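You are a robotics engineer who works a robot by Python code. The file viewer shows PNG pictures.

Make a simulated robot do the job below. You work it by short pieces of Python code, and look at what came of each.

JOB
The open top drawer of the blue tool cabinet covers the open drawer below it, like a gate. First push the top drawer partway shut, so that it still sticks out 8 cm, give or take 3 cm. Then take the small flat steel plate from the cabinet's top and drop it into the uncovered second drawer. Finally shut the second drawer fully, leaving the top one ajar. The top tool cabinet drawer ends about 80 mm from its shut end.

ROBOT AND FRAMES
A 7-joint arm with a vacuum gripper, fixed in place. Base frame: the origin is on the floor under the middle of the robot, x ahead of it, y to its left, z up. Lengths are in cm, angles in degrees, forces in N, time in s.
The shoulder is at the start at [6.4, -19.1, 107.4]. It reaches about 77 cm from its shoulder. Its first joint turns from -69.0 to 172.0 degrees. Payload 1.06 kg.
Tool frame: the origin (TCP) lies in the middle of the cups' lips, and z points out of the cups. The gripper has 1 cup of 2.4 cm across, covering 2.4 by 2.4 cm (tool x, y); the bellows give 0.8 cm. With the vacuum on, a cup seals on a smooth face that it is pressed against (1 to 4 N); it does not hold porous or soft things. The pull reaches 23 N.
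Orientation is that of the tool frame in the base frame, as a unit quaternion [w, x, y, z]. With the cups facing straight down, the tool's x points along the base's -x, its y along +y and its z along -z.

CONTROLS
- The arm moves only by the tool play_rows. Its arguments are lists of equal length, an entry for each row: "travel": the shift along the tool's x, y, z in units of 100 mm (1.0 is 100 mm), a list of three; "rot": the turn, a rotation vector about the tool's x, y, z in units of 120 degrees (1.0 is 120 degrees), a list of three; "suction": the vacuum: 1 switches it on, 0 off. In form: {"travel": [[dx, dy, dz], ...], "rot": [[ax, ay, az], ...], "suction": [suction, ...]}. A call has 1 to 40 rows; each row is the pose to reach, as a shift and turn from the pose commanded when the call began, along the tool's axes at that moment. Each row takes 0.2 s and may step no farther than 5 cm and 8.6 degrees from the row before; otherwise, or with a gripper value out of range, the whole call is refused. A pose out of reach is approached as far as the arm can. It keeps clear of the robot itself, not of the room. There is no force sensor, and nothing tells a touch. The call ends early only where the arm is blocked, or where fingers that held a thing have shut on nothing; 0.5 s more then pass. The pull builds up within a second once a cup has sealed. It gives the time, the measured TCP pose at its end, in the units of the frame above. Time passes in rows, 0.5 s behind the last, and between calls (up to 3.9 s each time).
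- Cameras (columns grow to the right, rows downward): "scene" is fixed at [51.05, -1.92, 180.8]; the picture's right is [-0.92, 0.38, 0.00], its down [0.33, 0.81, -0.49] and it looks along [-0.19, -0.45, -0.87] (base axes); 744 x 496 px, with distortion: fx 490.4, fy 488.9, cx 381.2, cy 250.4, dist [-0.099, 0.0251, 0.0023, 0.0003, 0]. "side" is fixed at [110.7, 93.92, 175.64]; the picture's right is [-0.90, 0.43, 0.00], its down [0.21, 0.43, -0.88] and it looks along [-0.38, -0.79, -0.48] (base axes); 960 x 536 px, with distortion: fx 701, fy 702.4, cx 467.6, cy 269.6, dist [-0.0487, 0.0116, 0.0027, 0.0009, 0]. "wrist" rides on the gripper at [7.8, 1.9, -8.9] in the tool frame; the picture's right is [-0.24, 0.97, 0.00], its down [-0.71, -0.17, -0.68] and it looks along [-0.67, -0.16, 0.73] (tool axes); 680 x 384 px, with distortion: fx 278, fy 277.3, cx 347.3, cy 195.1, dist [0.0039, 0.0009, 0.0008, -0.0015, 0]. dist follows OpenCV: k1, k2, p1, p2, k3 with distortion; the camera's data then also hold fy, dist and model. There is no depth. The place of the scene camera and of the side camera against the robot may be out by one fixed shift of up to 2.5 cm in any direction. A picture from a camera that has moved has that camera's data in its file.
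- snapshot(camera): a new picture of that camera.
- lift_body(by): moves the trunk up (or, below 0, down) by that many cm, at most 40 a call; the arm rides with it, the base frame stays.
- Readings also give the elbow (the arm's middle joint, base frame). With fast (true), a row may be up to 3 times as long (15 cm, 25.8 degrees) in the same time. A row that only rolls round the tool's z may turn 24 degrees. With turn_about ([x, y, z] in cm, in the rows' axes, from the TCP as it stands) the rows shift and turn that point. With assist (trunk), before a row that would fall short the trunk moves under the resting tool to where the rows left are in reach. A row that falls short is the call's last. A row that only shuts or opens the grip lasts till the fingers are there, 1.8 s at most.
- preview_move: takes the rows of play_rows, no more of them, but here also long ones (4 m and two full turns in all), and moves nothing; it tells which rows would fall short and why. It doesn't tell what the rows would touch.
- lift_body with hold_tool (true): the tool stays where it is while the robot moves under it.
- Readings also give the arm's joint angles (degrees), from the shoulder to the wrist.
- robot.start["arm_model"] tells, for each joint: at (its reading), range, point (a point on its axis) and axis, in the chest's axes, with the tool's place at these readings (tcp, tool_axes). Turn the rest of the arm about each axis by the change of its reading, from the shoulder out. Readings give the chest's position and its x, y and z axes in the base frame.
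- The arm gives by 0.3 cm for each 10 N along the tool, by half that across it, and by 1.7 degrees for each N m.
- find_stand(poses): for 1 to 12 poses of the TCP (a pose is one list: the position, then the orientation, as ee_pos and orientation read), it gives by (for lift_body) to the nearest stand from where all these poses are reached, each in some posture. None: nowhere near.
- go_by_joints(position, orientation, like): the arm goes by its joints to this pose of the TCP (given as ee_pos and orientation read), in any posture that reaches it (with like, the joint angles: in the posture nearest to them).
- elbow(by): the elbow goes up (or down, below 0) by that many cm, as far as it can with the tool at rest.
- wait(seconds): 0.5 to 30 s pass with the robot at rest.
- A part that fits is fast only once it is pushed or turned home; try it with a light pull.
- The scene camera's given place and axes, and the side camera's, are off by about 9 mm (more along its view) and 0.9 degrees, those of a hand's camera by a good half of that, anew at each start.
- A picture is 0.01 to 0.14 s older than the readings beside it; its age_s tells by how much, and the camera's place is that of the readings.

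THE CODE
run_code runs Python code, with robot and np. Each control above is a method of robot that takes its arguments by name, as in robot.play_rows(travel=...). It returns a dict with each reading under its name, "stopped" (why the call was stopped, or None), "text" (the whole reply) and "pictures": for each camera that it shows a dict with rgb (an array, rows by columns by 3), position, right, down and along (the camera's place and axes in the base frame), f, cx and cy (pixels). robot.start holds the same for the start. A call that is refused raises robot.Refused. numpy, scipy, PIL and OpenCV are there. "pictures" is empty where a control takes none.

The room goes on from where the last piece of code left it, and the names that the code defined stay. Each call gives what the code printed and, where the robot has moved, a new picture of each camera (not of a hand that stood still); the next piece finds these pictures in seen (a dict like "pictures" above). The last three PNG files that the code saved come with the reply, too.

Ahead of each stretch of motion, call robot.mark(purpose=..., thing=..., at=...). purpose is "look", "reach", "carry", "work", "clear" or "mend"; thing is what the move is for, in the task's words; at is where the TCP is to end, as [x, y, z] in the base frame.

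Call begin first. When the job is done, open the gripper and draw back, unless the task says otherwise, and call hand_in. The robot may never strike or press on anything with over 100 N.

Request:
begin()

```text
The code runs in /workdir/runs/start0.
time_s: 0.0
ee_pos: [33.63, -7.87, 116.41]
orientation: [0.0, 0.002, 1.0, 0.002]
joint angles: [148.1, 31.3, -76.3, 93.8, -59.7, 115.2, -107.1]
elbow: [29.65, -32.47, 121.54]
trunk travel left (down, up): [-36.9, 12.4]
chest position: [4.7, -0.07, 108.27]
chest axes: [[0.8817, -0.0004, -0.4718], [0.0004, 1.0, 0.0], [0.4718, -0.0002, 0.8817]]
at 0 s; pictures: scene, wrist, side
```

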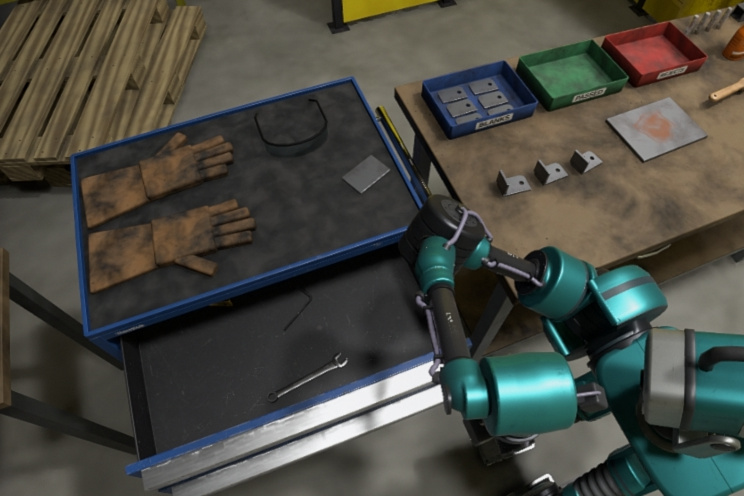

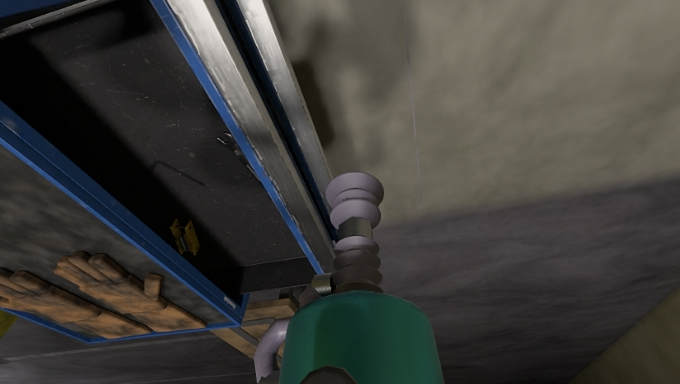

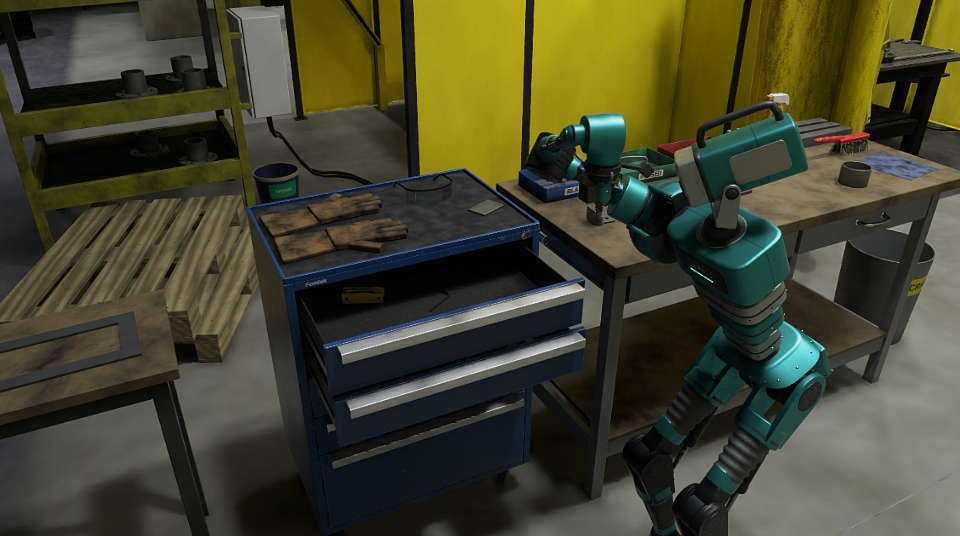

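```python
import cv2, json
from PIL import Image
s=robot.start
for k,v in s.items():
    if k!='pictures': print(k, v)
for c,p in s['pictures'].items():
    print(c,{k:(v if k!='rgb' else v.shape) for k,v in p.items()})
P0=s['pictures']
def crop(p,x0,y0,x1,y1,sc,name,gamma=1.0,grid=True):
    im=p['rgb'][y0:y1,x0:x1]
    im=(255*(im/255.)**gamma).astype(np.uint8)
    im=cv2.resize(im,None,fx=sc,fy=sc,interpolation=cv2.INTER_CUBIC)
    if grid:
        st=20 if sc<8 else 10
        for x in range((x0//st+1)*st,x1,st):
            X=int((x-x0+.5)*sc); cv2.line(im,(X,0),(X,8),(255,255,0),1); cv2.putText(im,str(x),(X-12,20),0,0.38,(255,255,0),1)
        for y in range((y0//st+1)*st,y1,st):
            Y=int((y-y0+.5)*sc); cv2.line(im,(0,Y),(8,Y),(255,255,0),1); cv2.putText(im,str(y),(10,Y+4),0,0.38,(255,255,0),1)
    Image.fromarray(im).save(name)
crop(P0['scene'],50,60,490,496,3,'a.png',0.7)
crop(P0['side'],230,150,630,536,3,'b.png',0.7)
crop(P0['wrist'],0,0,680,384,2,'c.png',0.7)
```

```text
stopped None
text time_s: 0.0
ee_pos: [33.63, -7.87, 116.41]
orientation: [0.0, 0.002, 1.0, 0.002]
joint angles: [148.1, 31.3, -76.3, 93.8, -59.7, 115.2, -107.1]
elbow: [29.65, -32.47, 121.54]
trunk travel left (down, up): [-36.9, 12.4]
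chest position: [4.7, -0.07, 108.27]
chest axes: [[0.8817, -0.0004, -0.4718], [0.0004, 1.0, 0.0], [0.4718, -0.0002, 0.8817]]
time_s 0.0
ee_pos [33.63, -7.87, 116.41]
orientation [0.0, 0.002, 1.0, 0.002]
joint angles [148.1, 31.3, -76.3, 93.8, -59.7, 115.2, -107.1]
elbow [29.65, -32.47, 121.54]
trunk travel left (down, up) [-36.9, 12.4]
chest position [4.7, -0.07, 108.27]
chest axes [[0.8817, -0.0004, -0.4718], [0.0004, 1.0, 0.0], [0.4718, -0.0002, 0.8817]]
arm_model {'at': [148.08, 31.28, -76.32, 93.84, -59.66, 115.16, -107.09], 'range': [[-66.0, 170.0], [-23.0, 147.0], [-147.0, 147.0], [2.0, 144.0], [-164.0, 164.0], [-115.0, 115.0], [-172.0, 172.0]], 'point': [[2.0, -12.44, 0.0], [2.0, -19.14, 0.0], [6.09, -23.84, 6.56], [15.82, -32.42, 23.47], [17.44, -26.05, 30.14], [13.11, -7.95, 37.0], [15.71, -7.93, 32.15]], 'axis': [[0.0, -1.0, 0.0], [0.8488, 0.0, -0.5287], [0.4519, -0.5192, 0.7254], [-0.8896, -0.2022, 0.4095], [0.0355, 0.8633, 0.5034], [-0.8423, 0.297, -0.4499], [0.4717, 0.0022, -0.8817]], 'slides': [False, False, False, False, False, False, False], 'tcp': [21.75, -7.91, 20.86], 'tool_axes': [[-0.8817, 0.0032, -0.4717], [0.0018, 1.0, 0.0035], [0.4717, 0.0022, -0.8817]]}
scene {'position': array([ 51.05,  -1.92, 180.8 ]), 'right': array([-0.9239,  0.3826,  0.    ]), 'down': array([ 0.3339,  0.8063, -0.4882]), 'along': array([-0.1868, -0.4511, -0.8727]), 'f': 490.4, 'cx': 381.2, 'cy': 250.4, 'fy': 488.9, 'dist': array([-0.099 ,  0.0251,  0.0023,  0.0003,  0.    ]), 'model': 'radial', 'age_s': 0.044, 'rgb': (496, 744, 3)}
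wrist {'position': array([ 25.89,  -6.11, 125.32]), 'right': array([0.238 , 0.9713, 0.0037]), 'down': array([ 0.7074, -0.1759,  0.6846]), 'along': array([ 0.6655, -0.1603, -0.729 ]), 'f': 278.0, 'cx': 347.3, 'cy': 195.1, 'fy': 277.3, 'dist': array([ 0.0039,  0.0009,  0.0008, -0.0015,  0.    ]), 'model': 'radial', 'age_s': 0.047, 'rgb': (384, 680, 3)}
side {'position': array([110.7 ,  93.92, 175.64]), 'right': array([-0.9008,  0.4342,  0.    ]), 'down': array([ 0.2091,  0.4338, -0.8764]), 'along': array([-0.3805, -0.7895, -0.4815]), 'f': 701.0, 'cx': 467.6, 'cy': 269.6, 'fy': 702.4, 'dist': array([-0.0487,  0.0116,  0.0027,  0.0009,  0.    ]), 'model': 'radial', 'age_s': 0.049, 'rgb': (536, 960, 3)}
at 0 s; pictures: a.png, b.png, c.png
```

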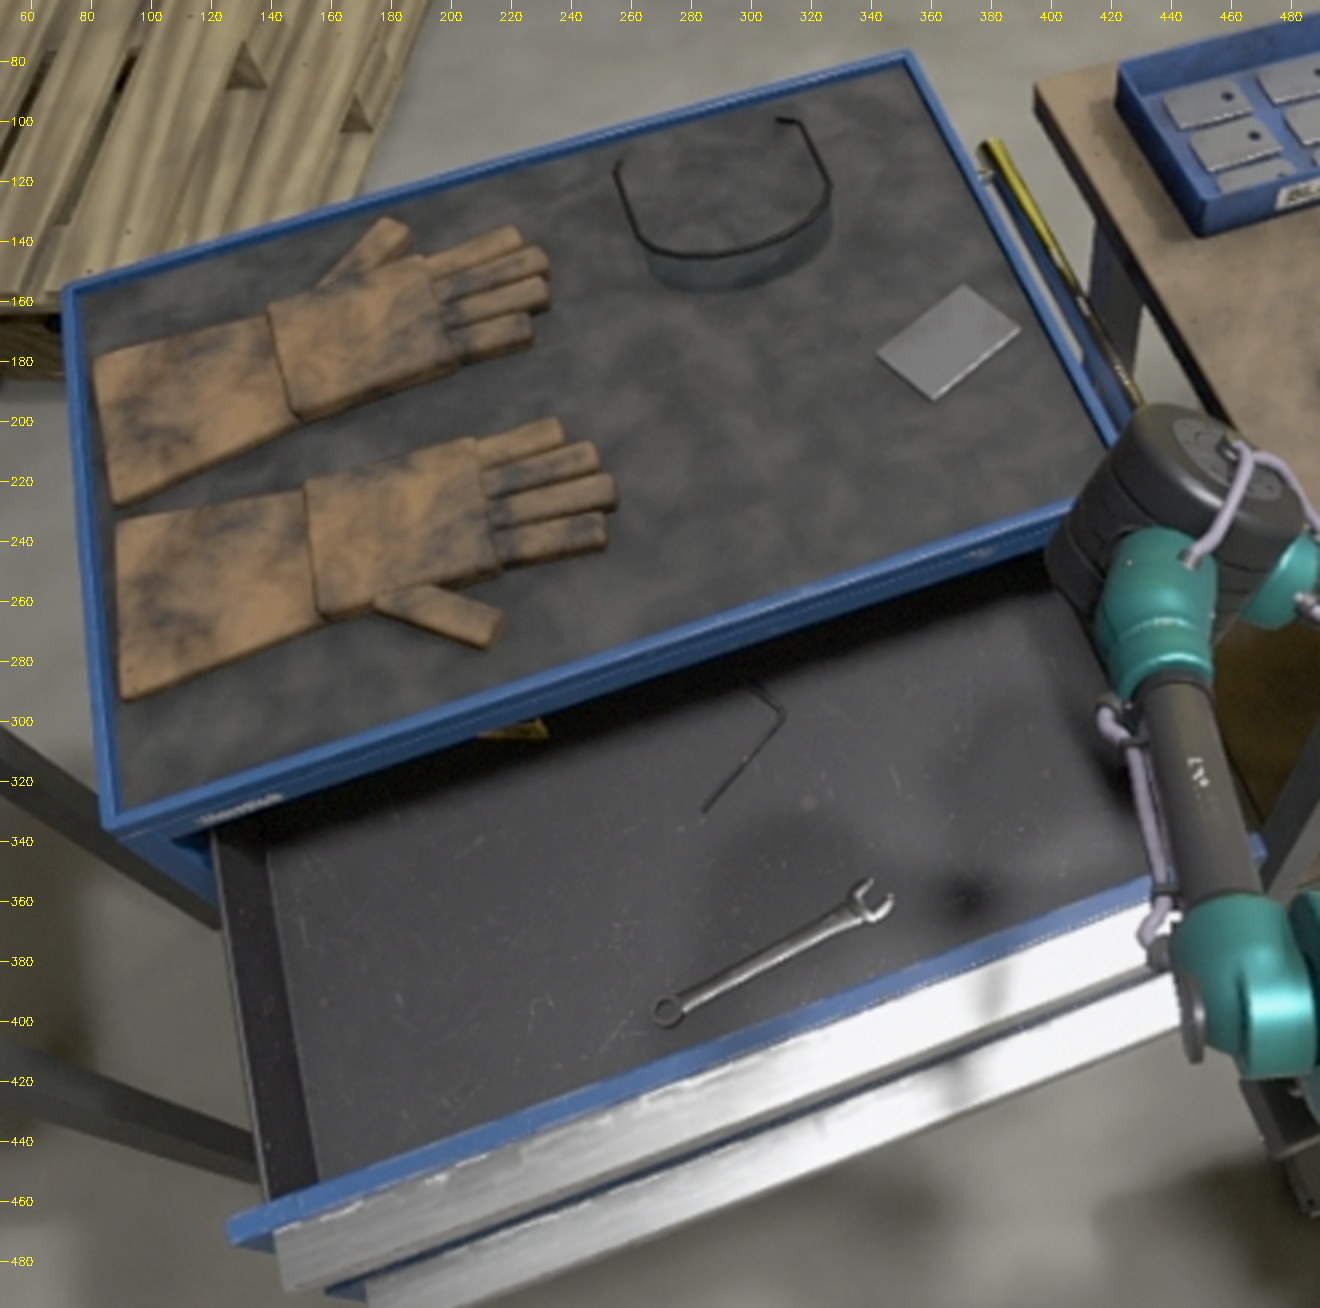

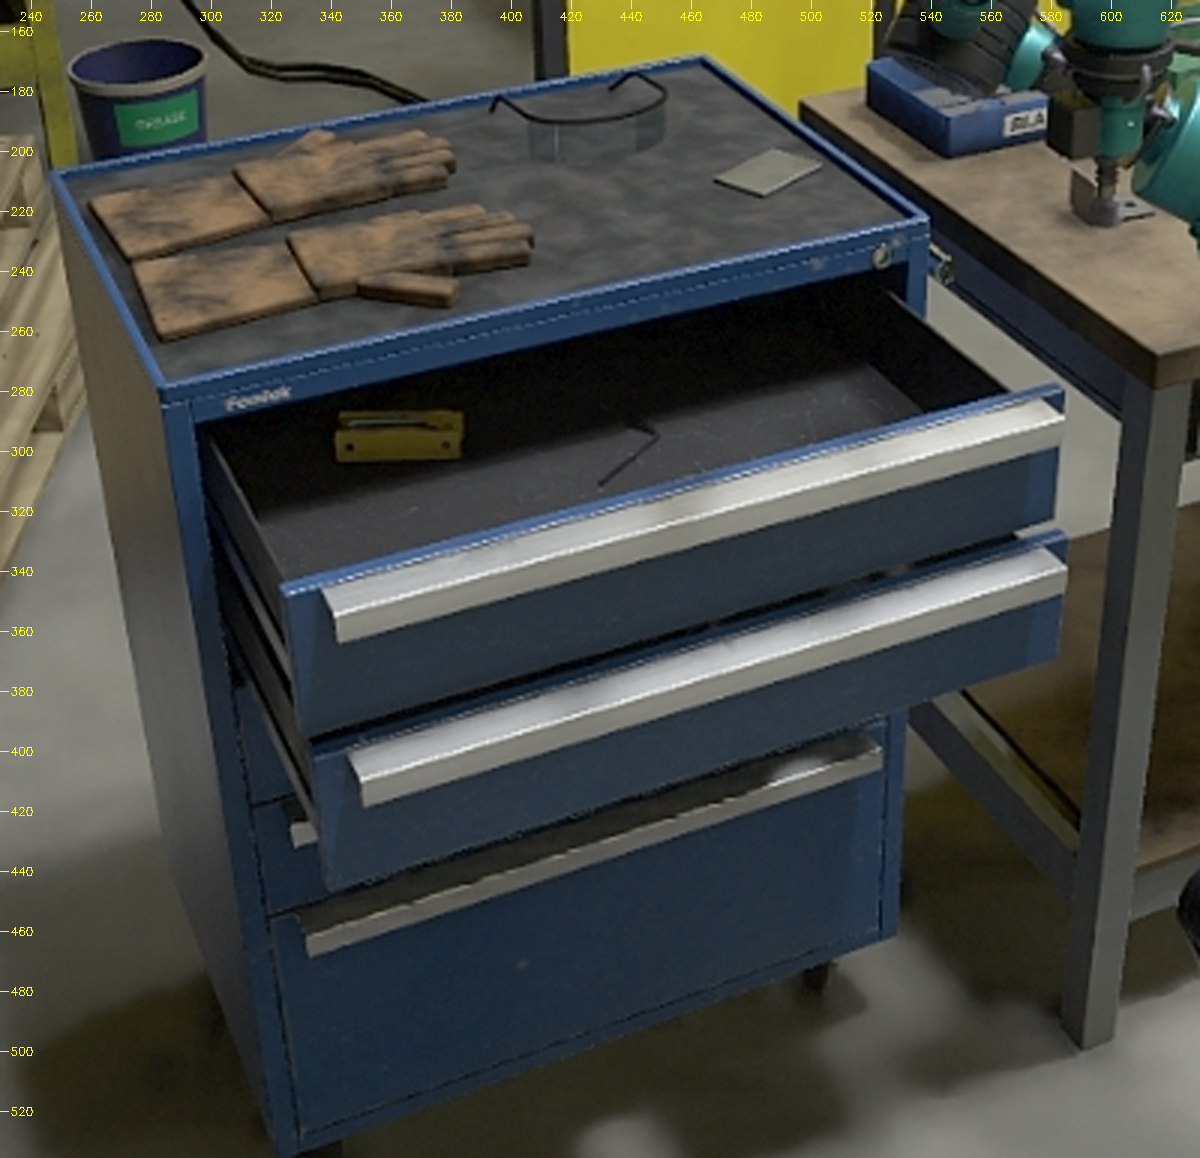

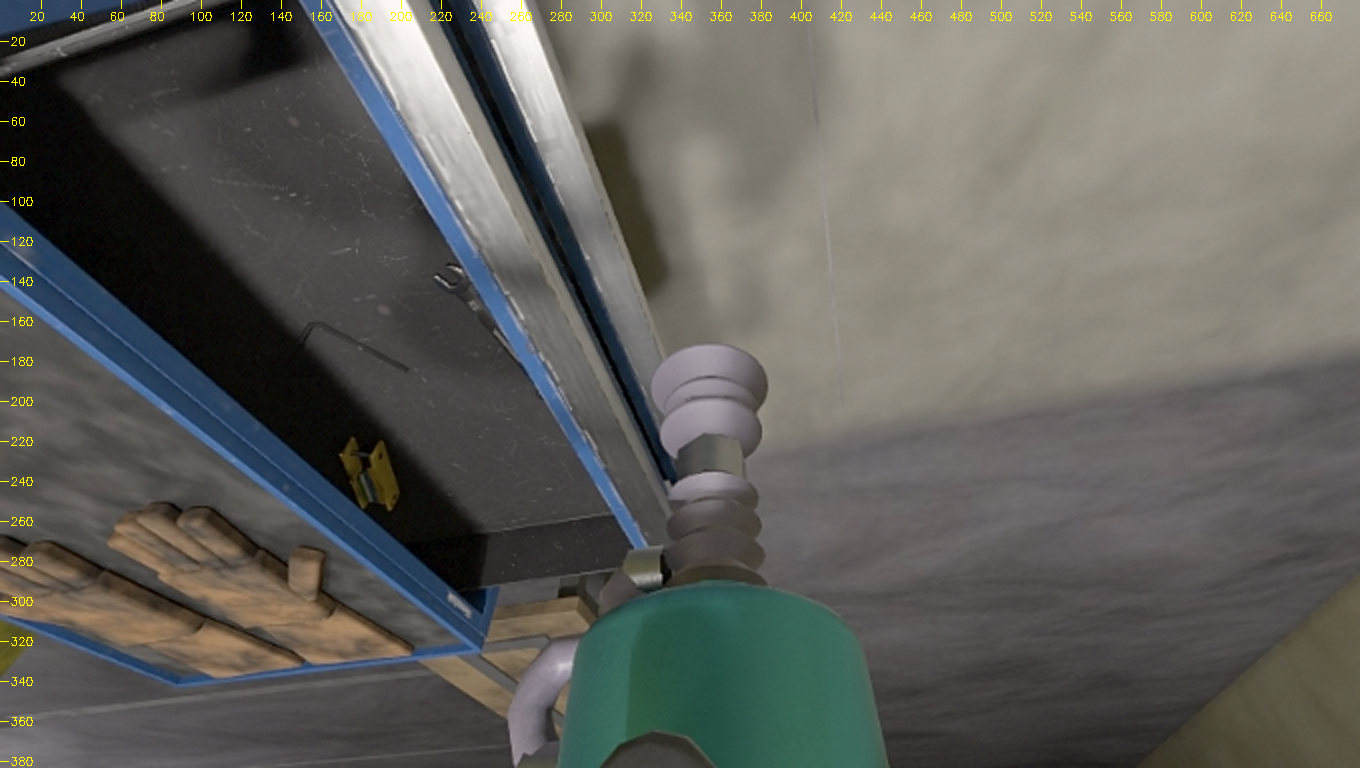

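```python
def tiles(p,pts,name,r=14,sc=12,gamma=0.6,cols=4):
    ims=[]
    H,W=p['rgb'].shape[:2]
    pad=cv2.copyMakeBorder(p['rgb'],50,50,50,50,cv2.BORDER_CONSTANT)
    for (x,y) in pts:
        xi,yi=int(round(x)),int(round(y))
        x0,y0=xi-r,yi-r
        im=pad[y0+50:y0+50+2*r,x0+50:x0+50+2*r]
        im=(255*(im/255.)**gamma).astype(np.uint8)
        im=cv2.resize(im,None,fx=sc,fy=sc,interpolation=cv2.INTER_CUBIC)
        for xx in range((x0//5+1)*5,x0+2*r,5):
            X=int((xx-x0+.5)*sc); cv2.line(im,(X,0),(X,8),(255,255,0),1); cv2.putText(im,str(xx),(X-12,20),0,0.38,(255,255,0),1)
        for yy in range((y0//5+1)*5,y0+2*r,5):
            Y=int((yy-y0+.5)*sc); cv2.line(im,(0,Y),(8,Y),(255,255,0),1); cv2.putText(im,str(yy),(10,Y+4),0,0.38,(255,255,0),1)
        cv2.drawMarker(im,(int((x-x0+.5)*sc),int((y-y0+.5)*sc)),(255,0,0),cv2.MARKER_CROSS,12,1)
        ims.append(cv2.copyMakeBorder(im,2,2,2,2,cv2.BORDER_CONSTANT))
    while len(ims)%cols: ims.append(ims[0]*0)
    Image.fromarray(np.vstack([np.hstack(ims[i:i+cols]) for i in range(0,len(ims),cols)])).save(name)
tiles(P0['scene'],[(70.5,155.5),(352.5,76.5),(84,335),(125.5,467),(470,341),(141,469.5),(144.5,489.5),(371,155),(389.5,169.5),(361,192.5),(342,177.5),(284,330)],'a.png')
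tiles(P0['side'],[(247,207),(464.5,168.5),(283.5,279),(539,221.5),(323.5,344),(583.5,279),(337.5,346.5),(341.5,355),(488,199.5),(503.5,204.5),(484,214.5),(467.5,209.5)],'b.png')
tiles(P0['wrist'],[(241,325.5),(88,342),(204,184.5),(156,161),(249,293),(324,273),(224,138),(190,245)],'c.png')
```

```text
at 0 s; pictures: a.png, b.png, c.png
```

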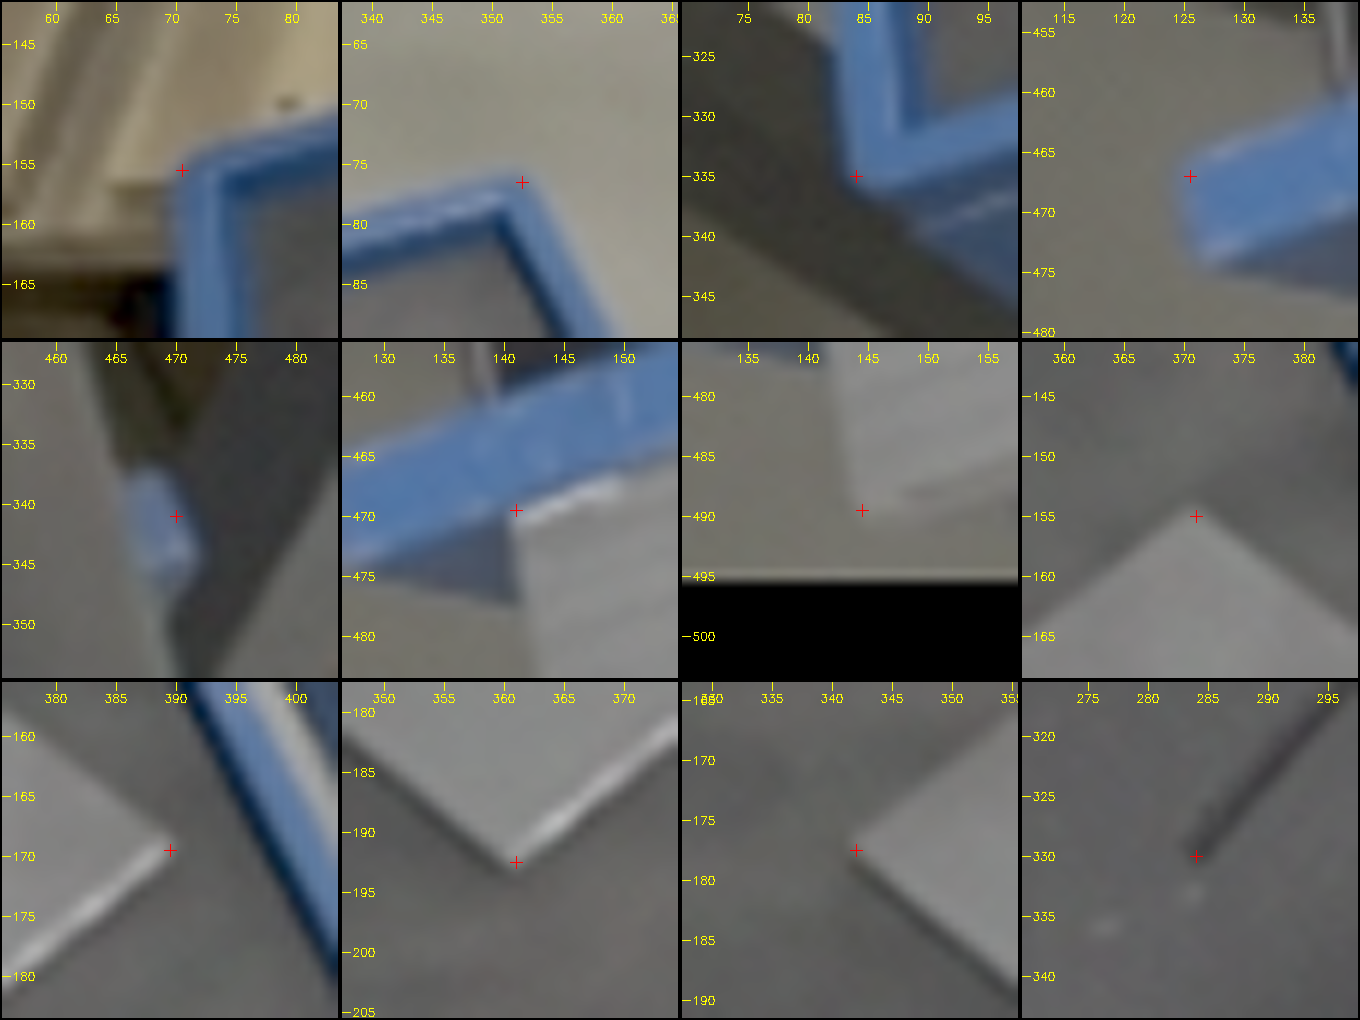

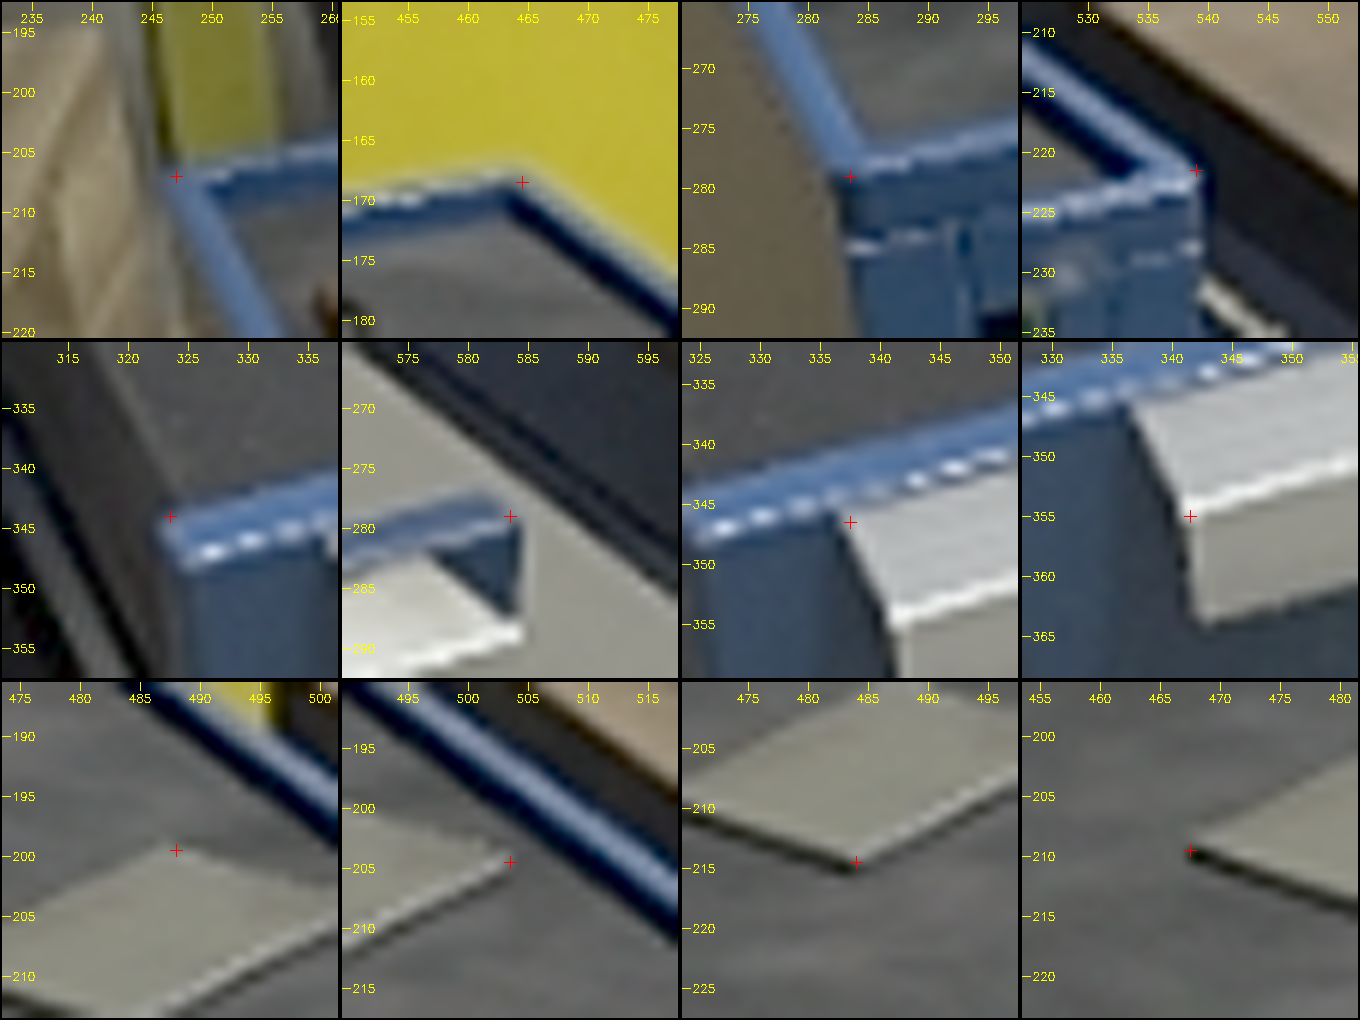

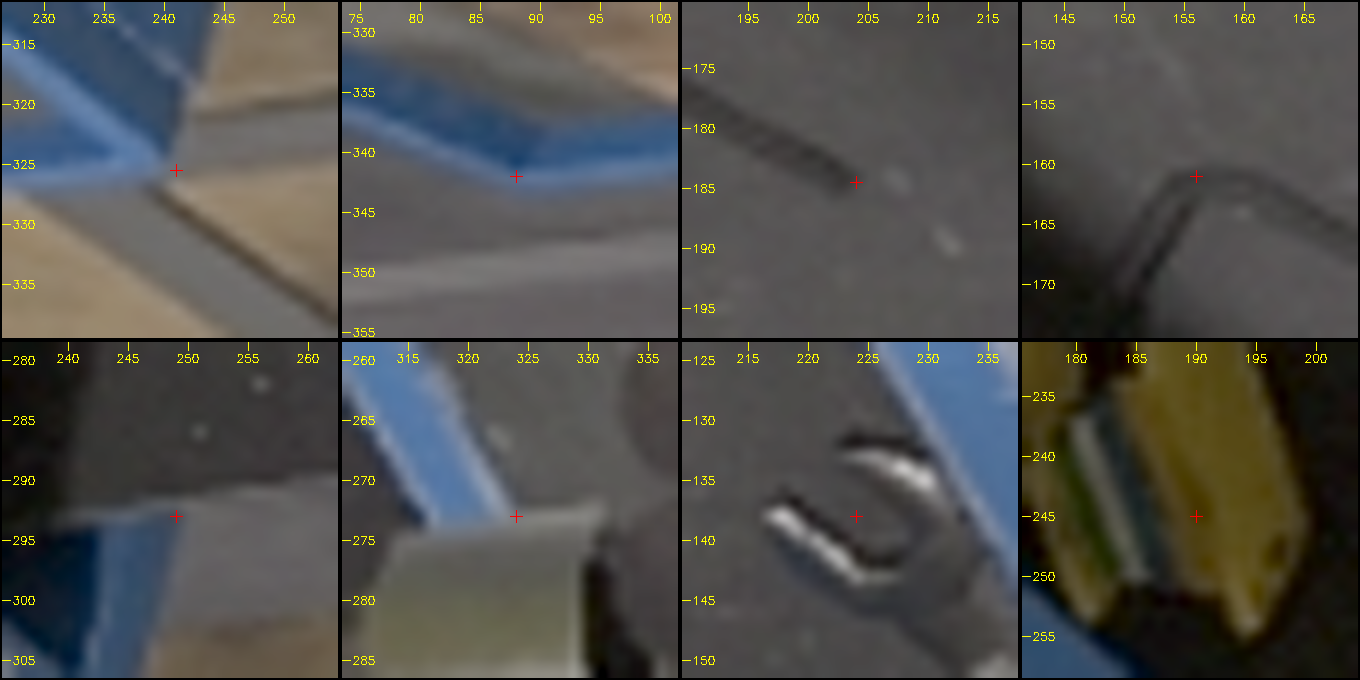

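```python
from scipy.spatial.transform import Rotation as Rot
from scipy.optimize import least_squares
np.set_printoptions(precision=2,suppress=True,linewidth=150)
def KK(p): return np.array([[p['f'],0,p['cx']],[0,p.get('fy',p['f']),p['cy']],[0,0,1.]])
def RR(p):
    R=np.array([p['right'],p['down'],p['along']],float).T
    u,_,v=np.linalg.svd(R); return u@v
def ray(p,uv):
    n=cv2.undistortPoints(np.array([[uv]],float),KK(p),np.array(p['dist'],float))[0,0]
    d=RR(p)@np.array([n[0],n[1],1]); return np.array(p['position'],float),d/np.linalg.norm(d)
def proj(p,X):
    X=np.atleast_2d(np.array(X,float)); c=(X-p['position'])@RR(p)
    x=c[:,0]/c[:,2]; y=c[:,1]/c[:,2]; k1,k2,p1,p2,k3=p['dist']; r2=x*x+y*y
    g=1+k1*r2+k2*r2**2
    xd=x*g+2*p1*x*y+p2*(r2+2*x*x); yd=y*g+p1*(r2+2*y*y)+2*p2*x*y
    return np.stack([p['f']*xd+p['cx'],p['fy']*yd+p['cy']],1)
def tri(obs):
    A=np.zeros((3,3));b=np.zeros(3)
    for p,uv in obs:
        o,d=ray(p,uv); M=np.eye(3)-np.outer(d,d); A+=M;b+=M@o
    X=np.linalg.solve(A,b); return X,[proj(p,X)[0]-uv for p,uv in obs]
def onz(p,uv,z):
    o,d=ray(p,uv); return o+d*(z-o[2])/d[2]
sc,sd,wr=P0['scene'],P0['side'],P0['wrist']
pts={'BL':[(69.7,154.7),(246.3,206.8),(88,343.3)],'BR':[(353,75.5),(464.7,167.5),None],'FL':[(83.3,337),(283,279.6),(240.5,326)],
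'd1Lb':[(123.7,465.5),(322.5,344),None],'d1Lf':[(126,475),(324.7,348.3),None],'d1Rb':[(468.7,336),(582,277),None],'d1Rf':[(472.3,344.5),(584.5,279.8),None],
'h1Lb':[(141.3,470),(336.7,345.8),None],'h1Lf':[(144,490),(341,354.8),None],
'p1':[(371,154.3),(488,199.2),None],'p2':[(389.7,168.8),(503.7,204),None],'p3':[(361,192.5),(484,214.5),None],'p4':[(341.7,177.3),(467.3,209),None],'key':[(283.5,330),(429.5,311),(203.7,184.7)]}
for k,v in pts.items():
    print(k,*tri([(p,uv) for p,uv in zip((sc,sd),v) if uv]))
    if v[2]: print('   w',*tri([(p,uv) for p,uv in zip((sc,sd,wr),v) if uv]))
print(proj(sd,s['ee_pos']),proj(wr,s['ee_pos']))
tiles(sd,[(332,395),(333.5,398.5),(339.5,446),(581,322),(584.5,327),(582.5,367),(346,400),(350,417.5),(584.5,341),(584,297),(319,455),(329.5,527),(523.5,460),(332.5,468),(523,403),(597,221)],'a.png')
crop(sd,510,100,700,270,6,'b.png',0.7)
crop(sd,270,270,400,536,5,'c.png',0.55)
```

```text
BL [ 89.03 -95.07  97.53] [array([2.93, 1.5 ]), array([-1.92, -1.59])]
   w [ 89.14 -95.2   97.14] [array([3.31, 2.35]), array([-2.19, -0.39]), array([-2.32,  1.69])]
BR [ 20.96 -93.64  97.82] [array([-1.29, -0.38]), array([1.01, 0.27])]
FL [ 89.38 -47.94  98.36] [array([5.13, 1.62]), array([-3.48, -2.17])]
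   w [ 89.39 -48.82  97.33] [array([ 7.44, -0.72]), array([-3.78,  0.11]), array([0.39, 2.38])]
d1Lb [ 87.2  -24.21  94.95] [array([5.62, 1.25]), array([-4.15, -1.95])]
d1Lf [ 87.16 -22.62  94.86] [array([5.42, 1.18]), array([-4.03, -1.85])]
d1Rb [ 24.62 -23.35  95.09] [array([0.99, 0.11]), array([-0.78,  0.04])]
d1Rf [ 24.93 -21.66  95.29] [array([0.31, 0.03]), array([-0.24,  0.01])]
h1Lb [ 84.67 -22.55  94.72] [array([5.05, 1.11]), array([-3.78, -1.67])]
h1Lf [ 84.81 -19.29  94.67] [array([5.42, 1.14]), array([-4.1 , -1.74])]
p1 [ 26.19 -67.99  97.93] [array([-0.36, -0.08]), array([0.28, 0.05])]
p2 [ 24.11 -62.49  98.22] [array([-0.48, -0.09]), array([0.38, 0.05])]
p3 [ 31.95 -59.18  97.93] [array([-0.29, -0.06]), array([0.23, 0.04])]
p4 [ 34.29 -64.58  97.82] [array([-0.46, -0.11]), array([0.35, 0.08])]
key [ 56.08 -41.91  83.94] [array([2.01, 0.49]), array([-1.68, -0.47])]
   w [ 55.61 -42.87  82.78] [array([ 3.74, -2.4 ]), array([-1.29,  1.21]), array([1.96, 2.44])]
[[595.36 227.27]] [[349.62 187.79]]
at 0 s; pictures: a.png, b.png, c.png
```

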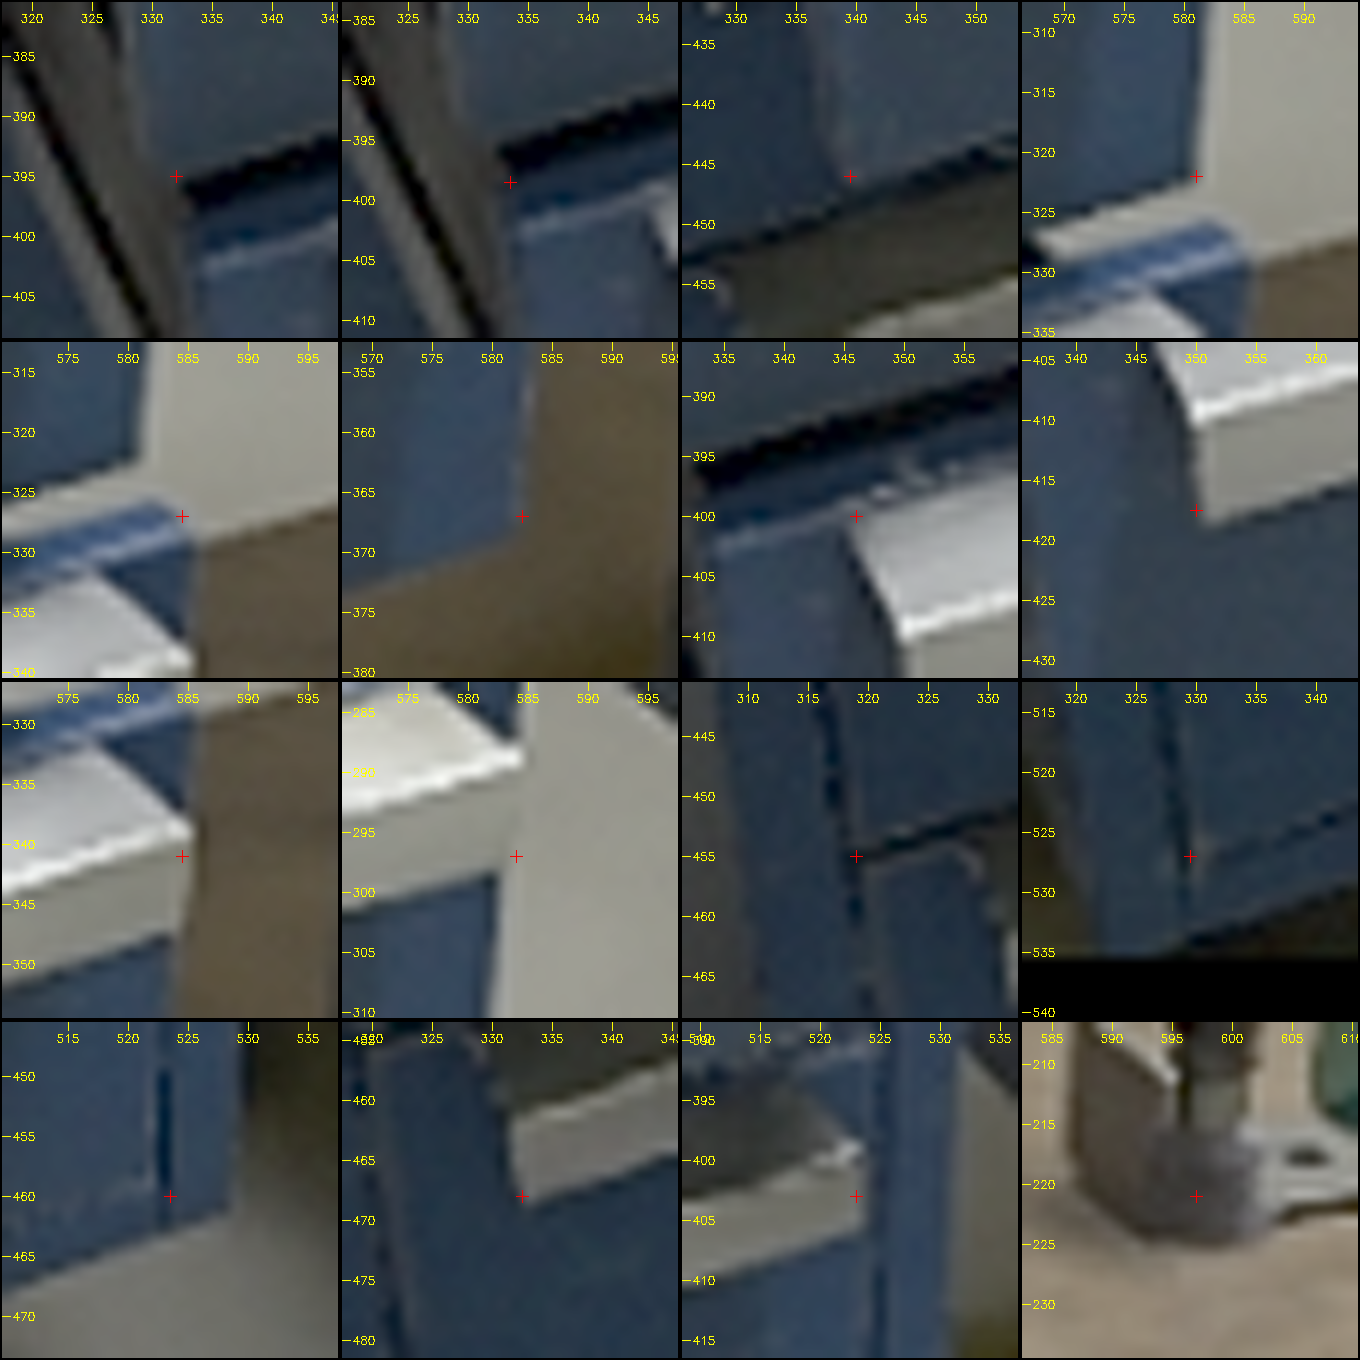

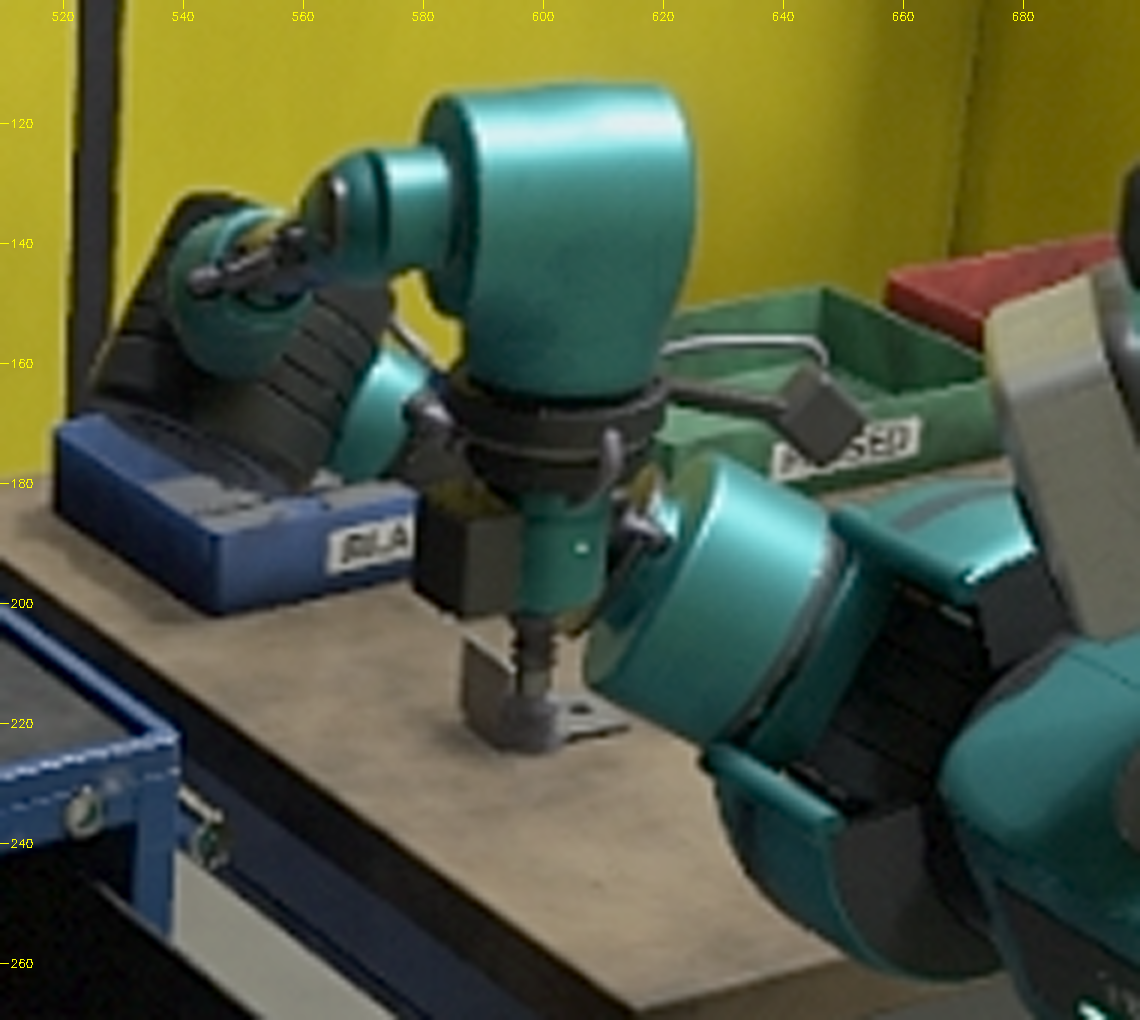

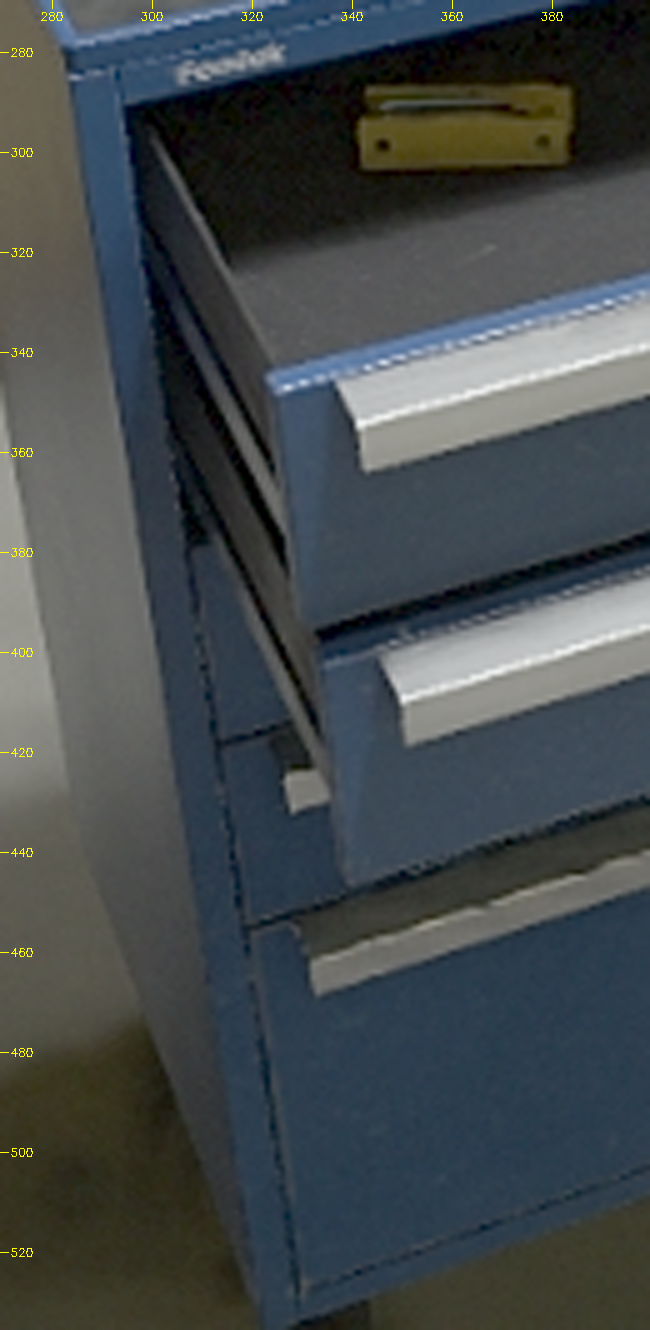

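```python
tiles(wr,[(155,10),(170,10),(218,10),(243,10),(273,10),(215,100),(265,100),(308,100),(285,220),(5,108),(5,143),(110,220)],'a.png',r=14,sc=12)
crop(wr,300,160,410,300,8,'b.png',0.8)
tiles(sc,[(172,491),(160,489),(300,436),(300,452),(430,405),(390,232),(415,200),(310,297)],'c.png')
```

```text
at 0 s; pictures: a.png, b.png, c.png
```

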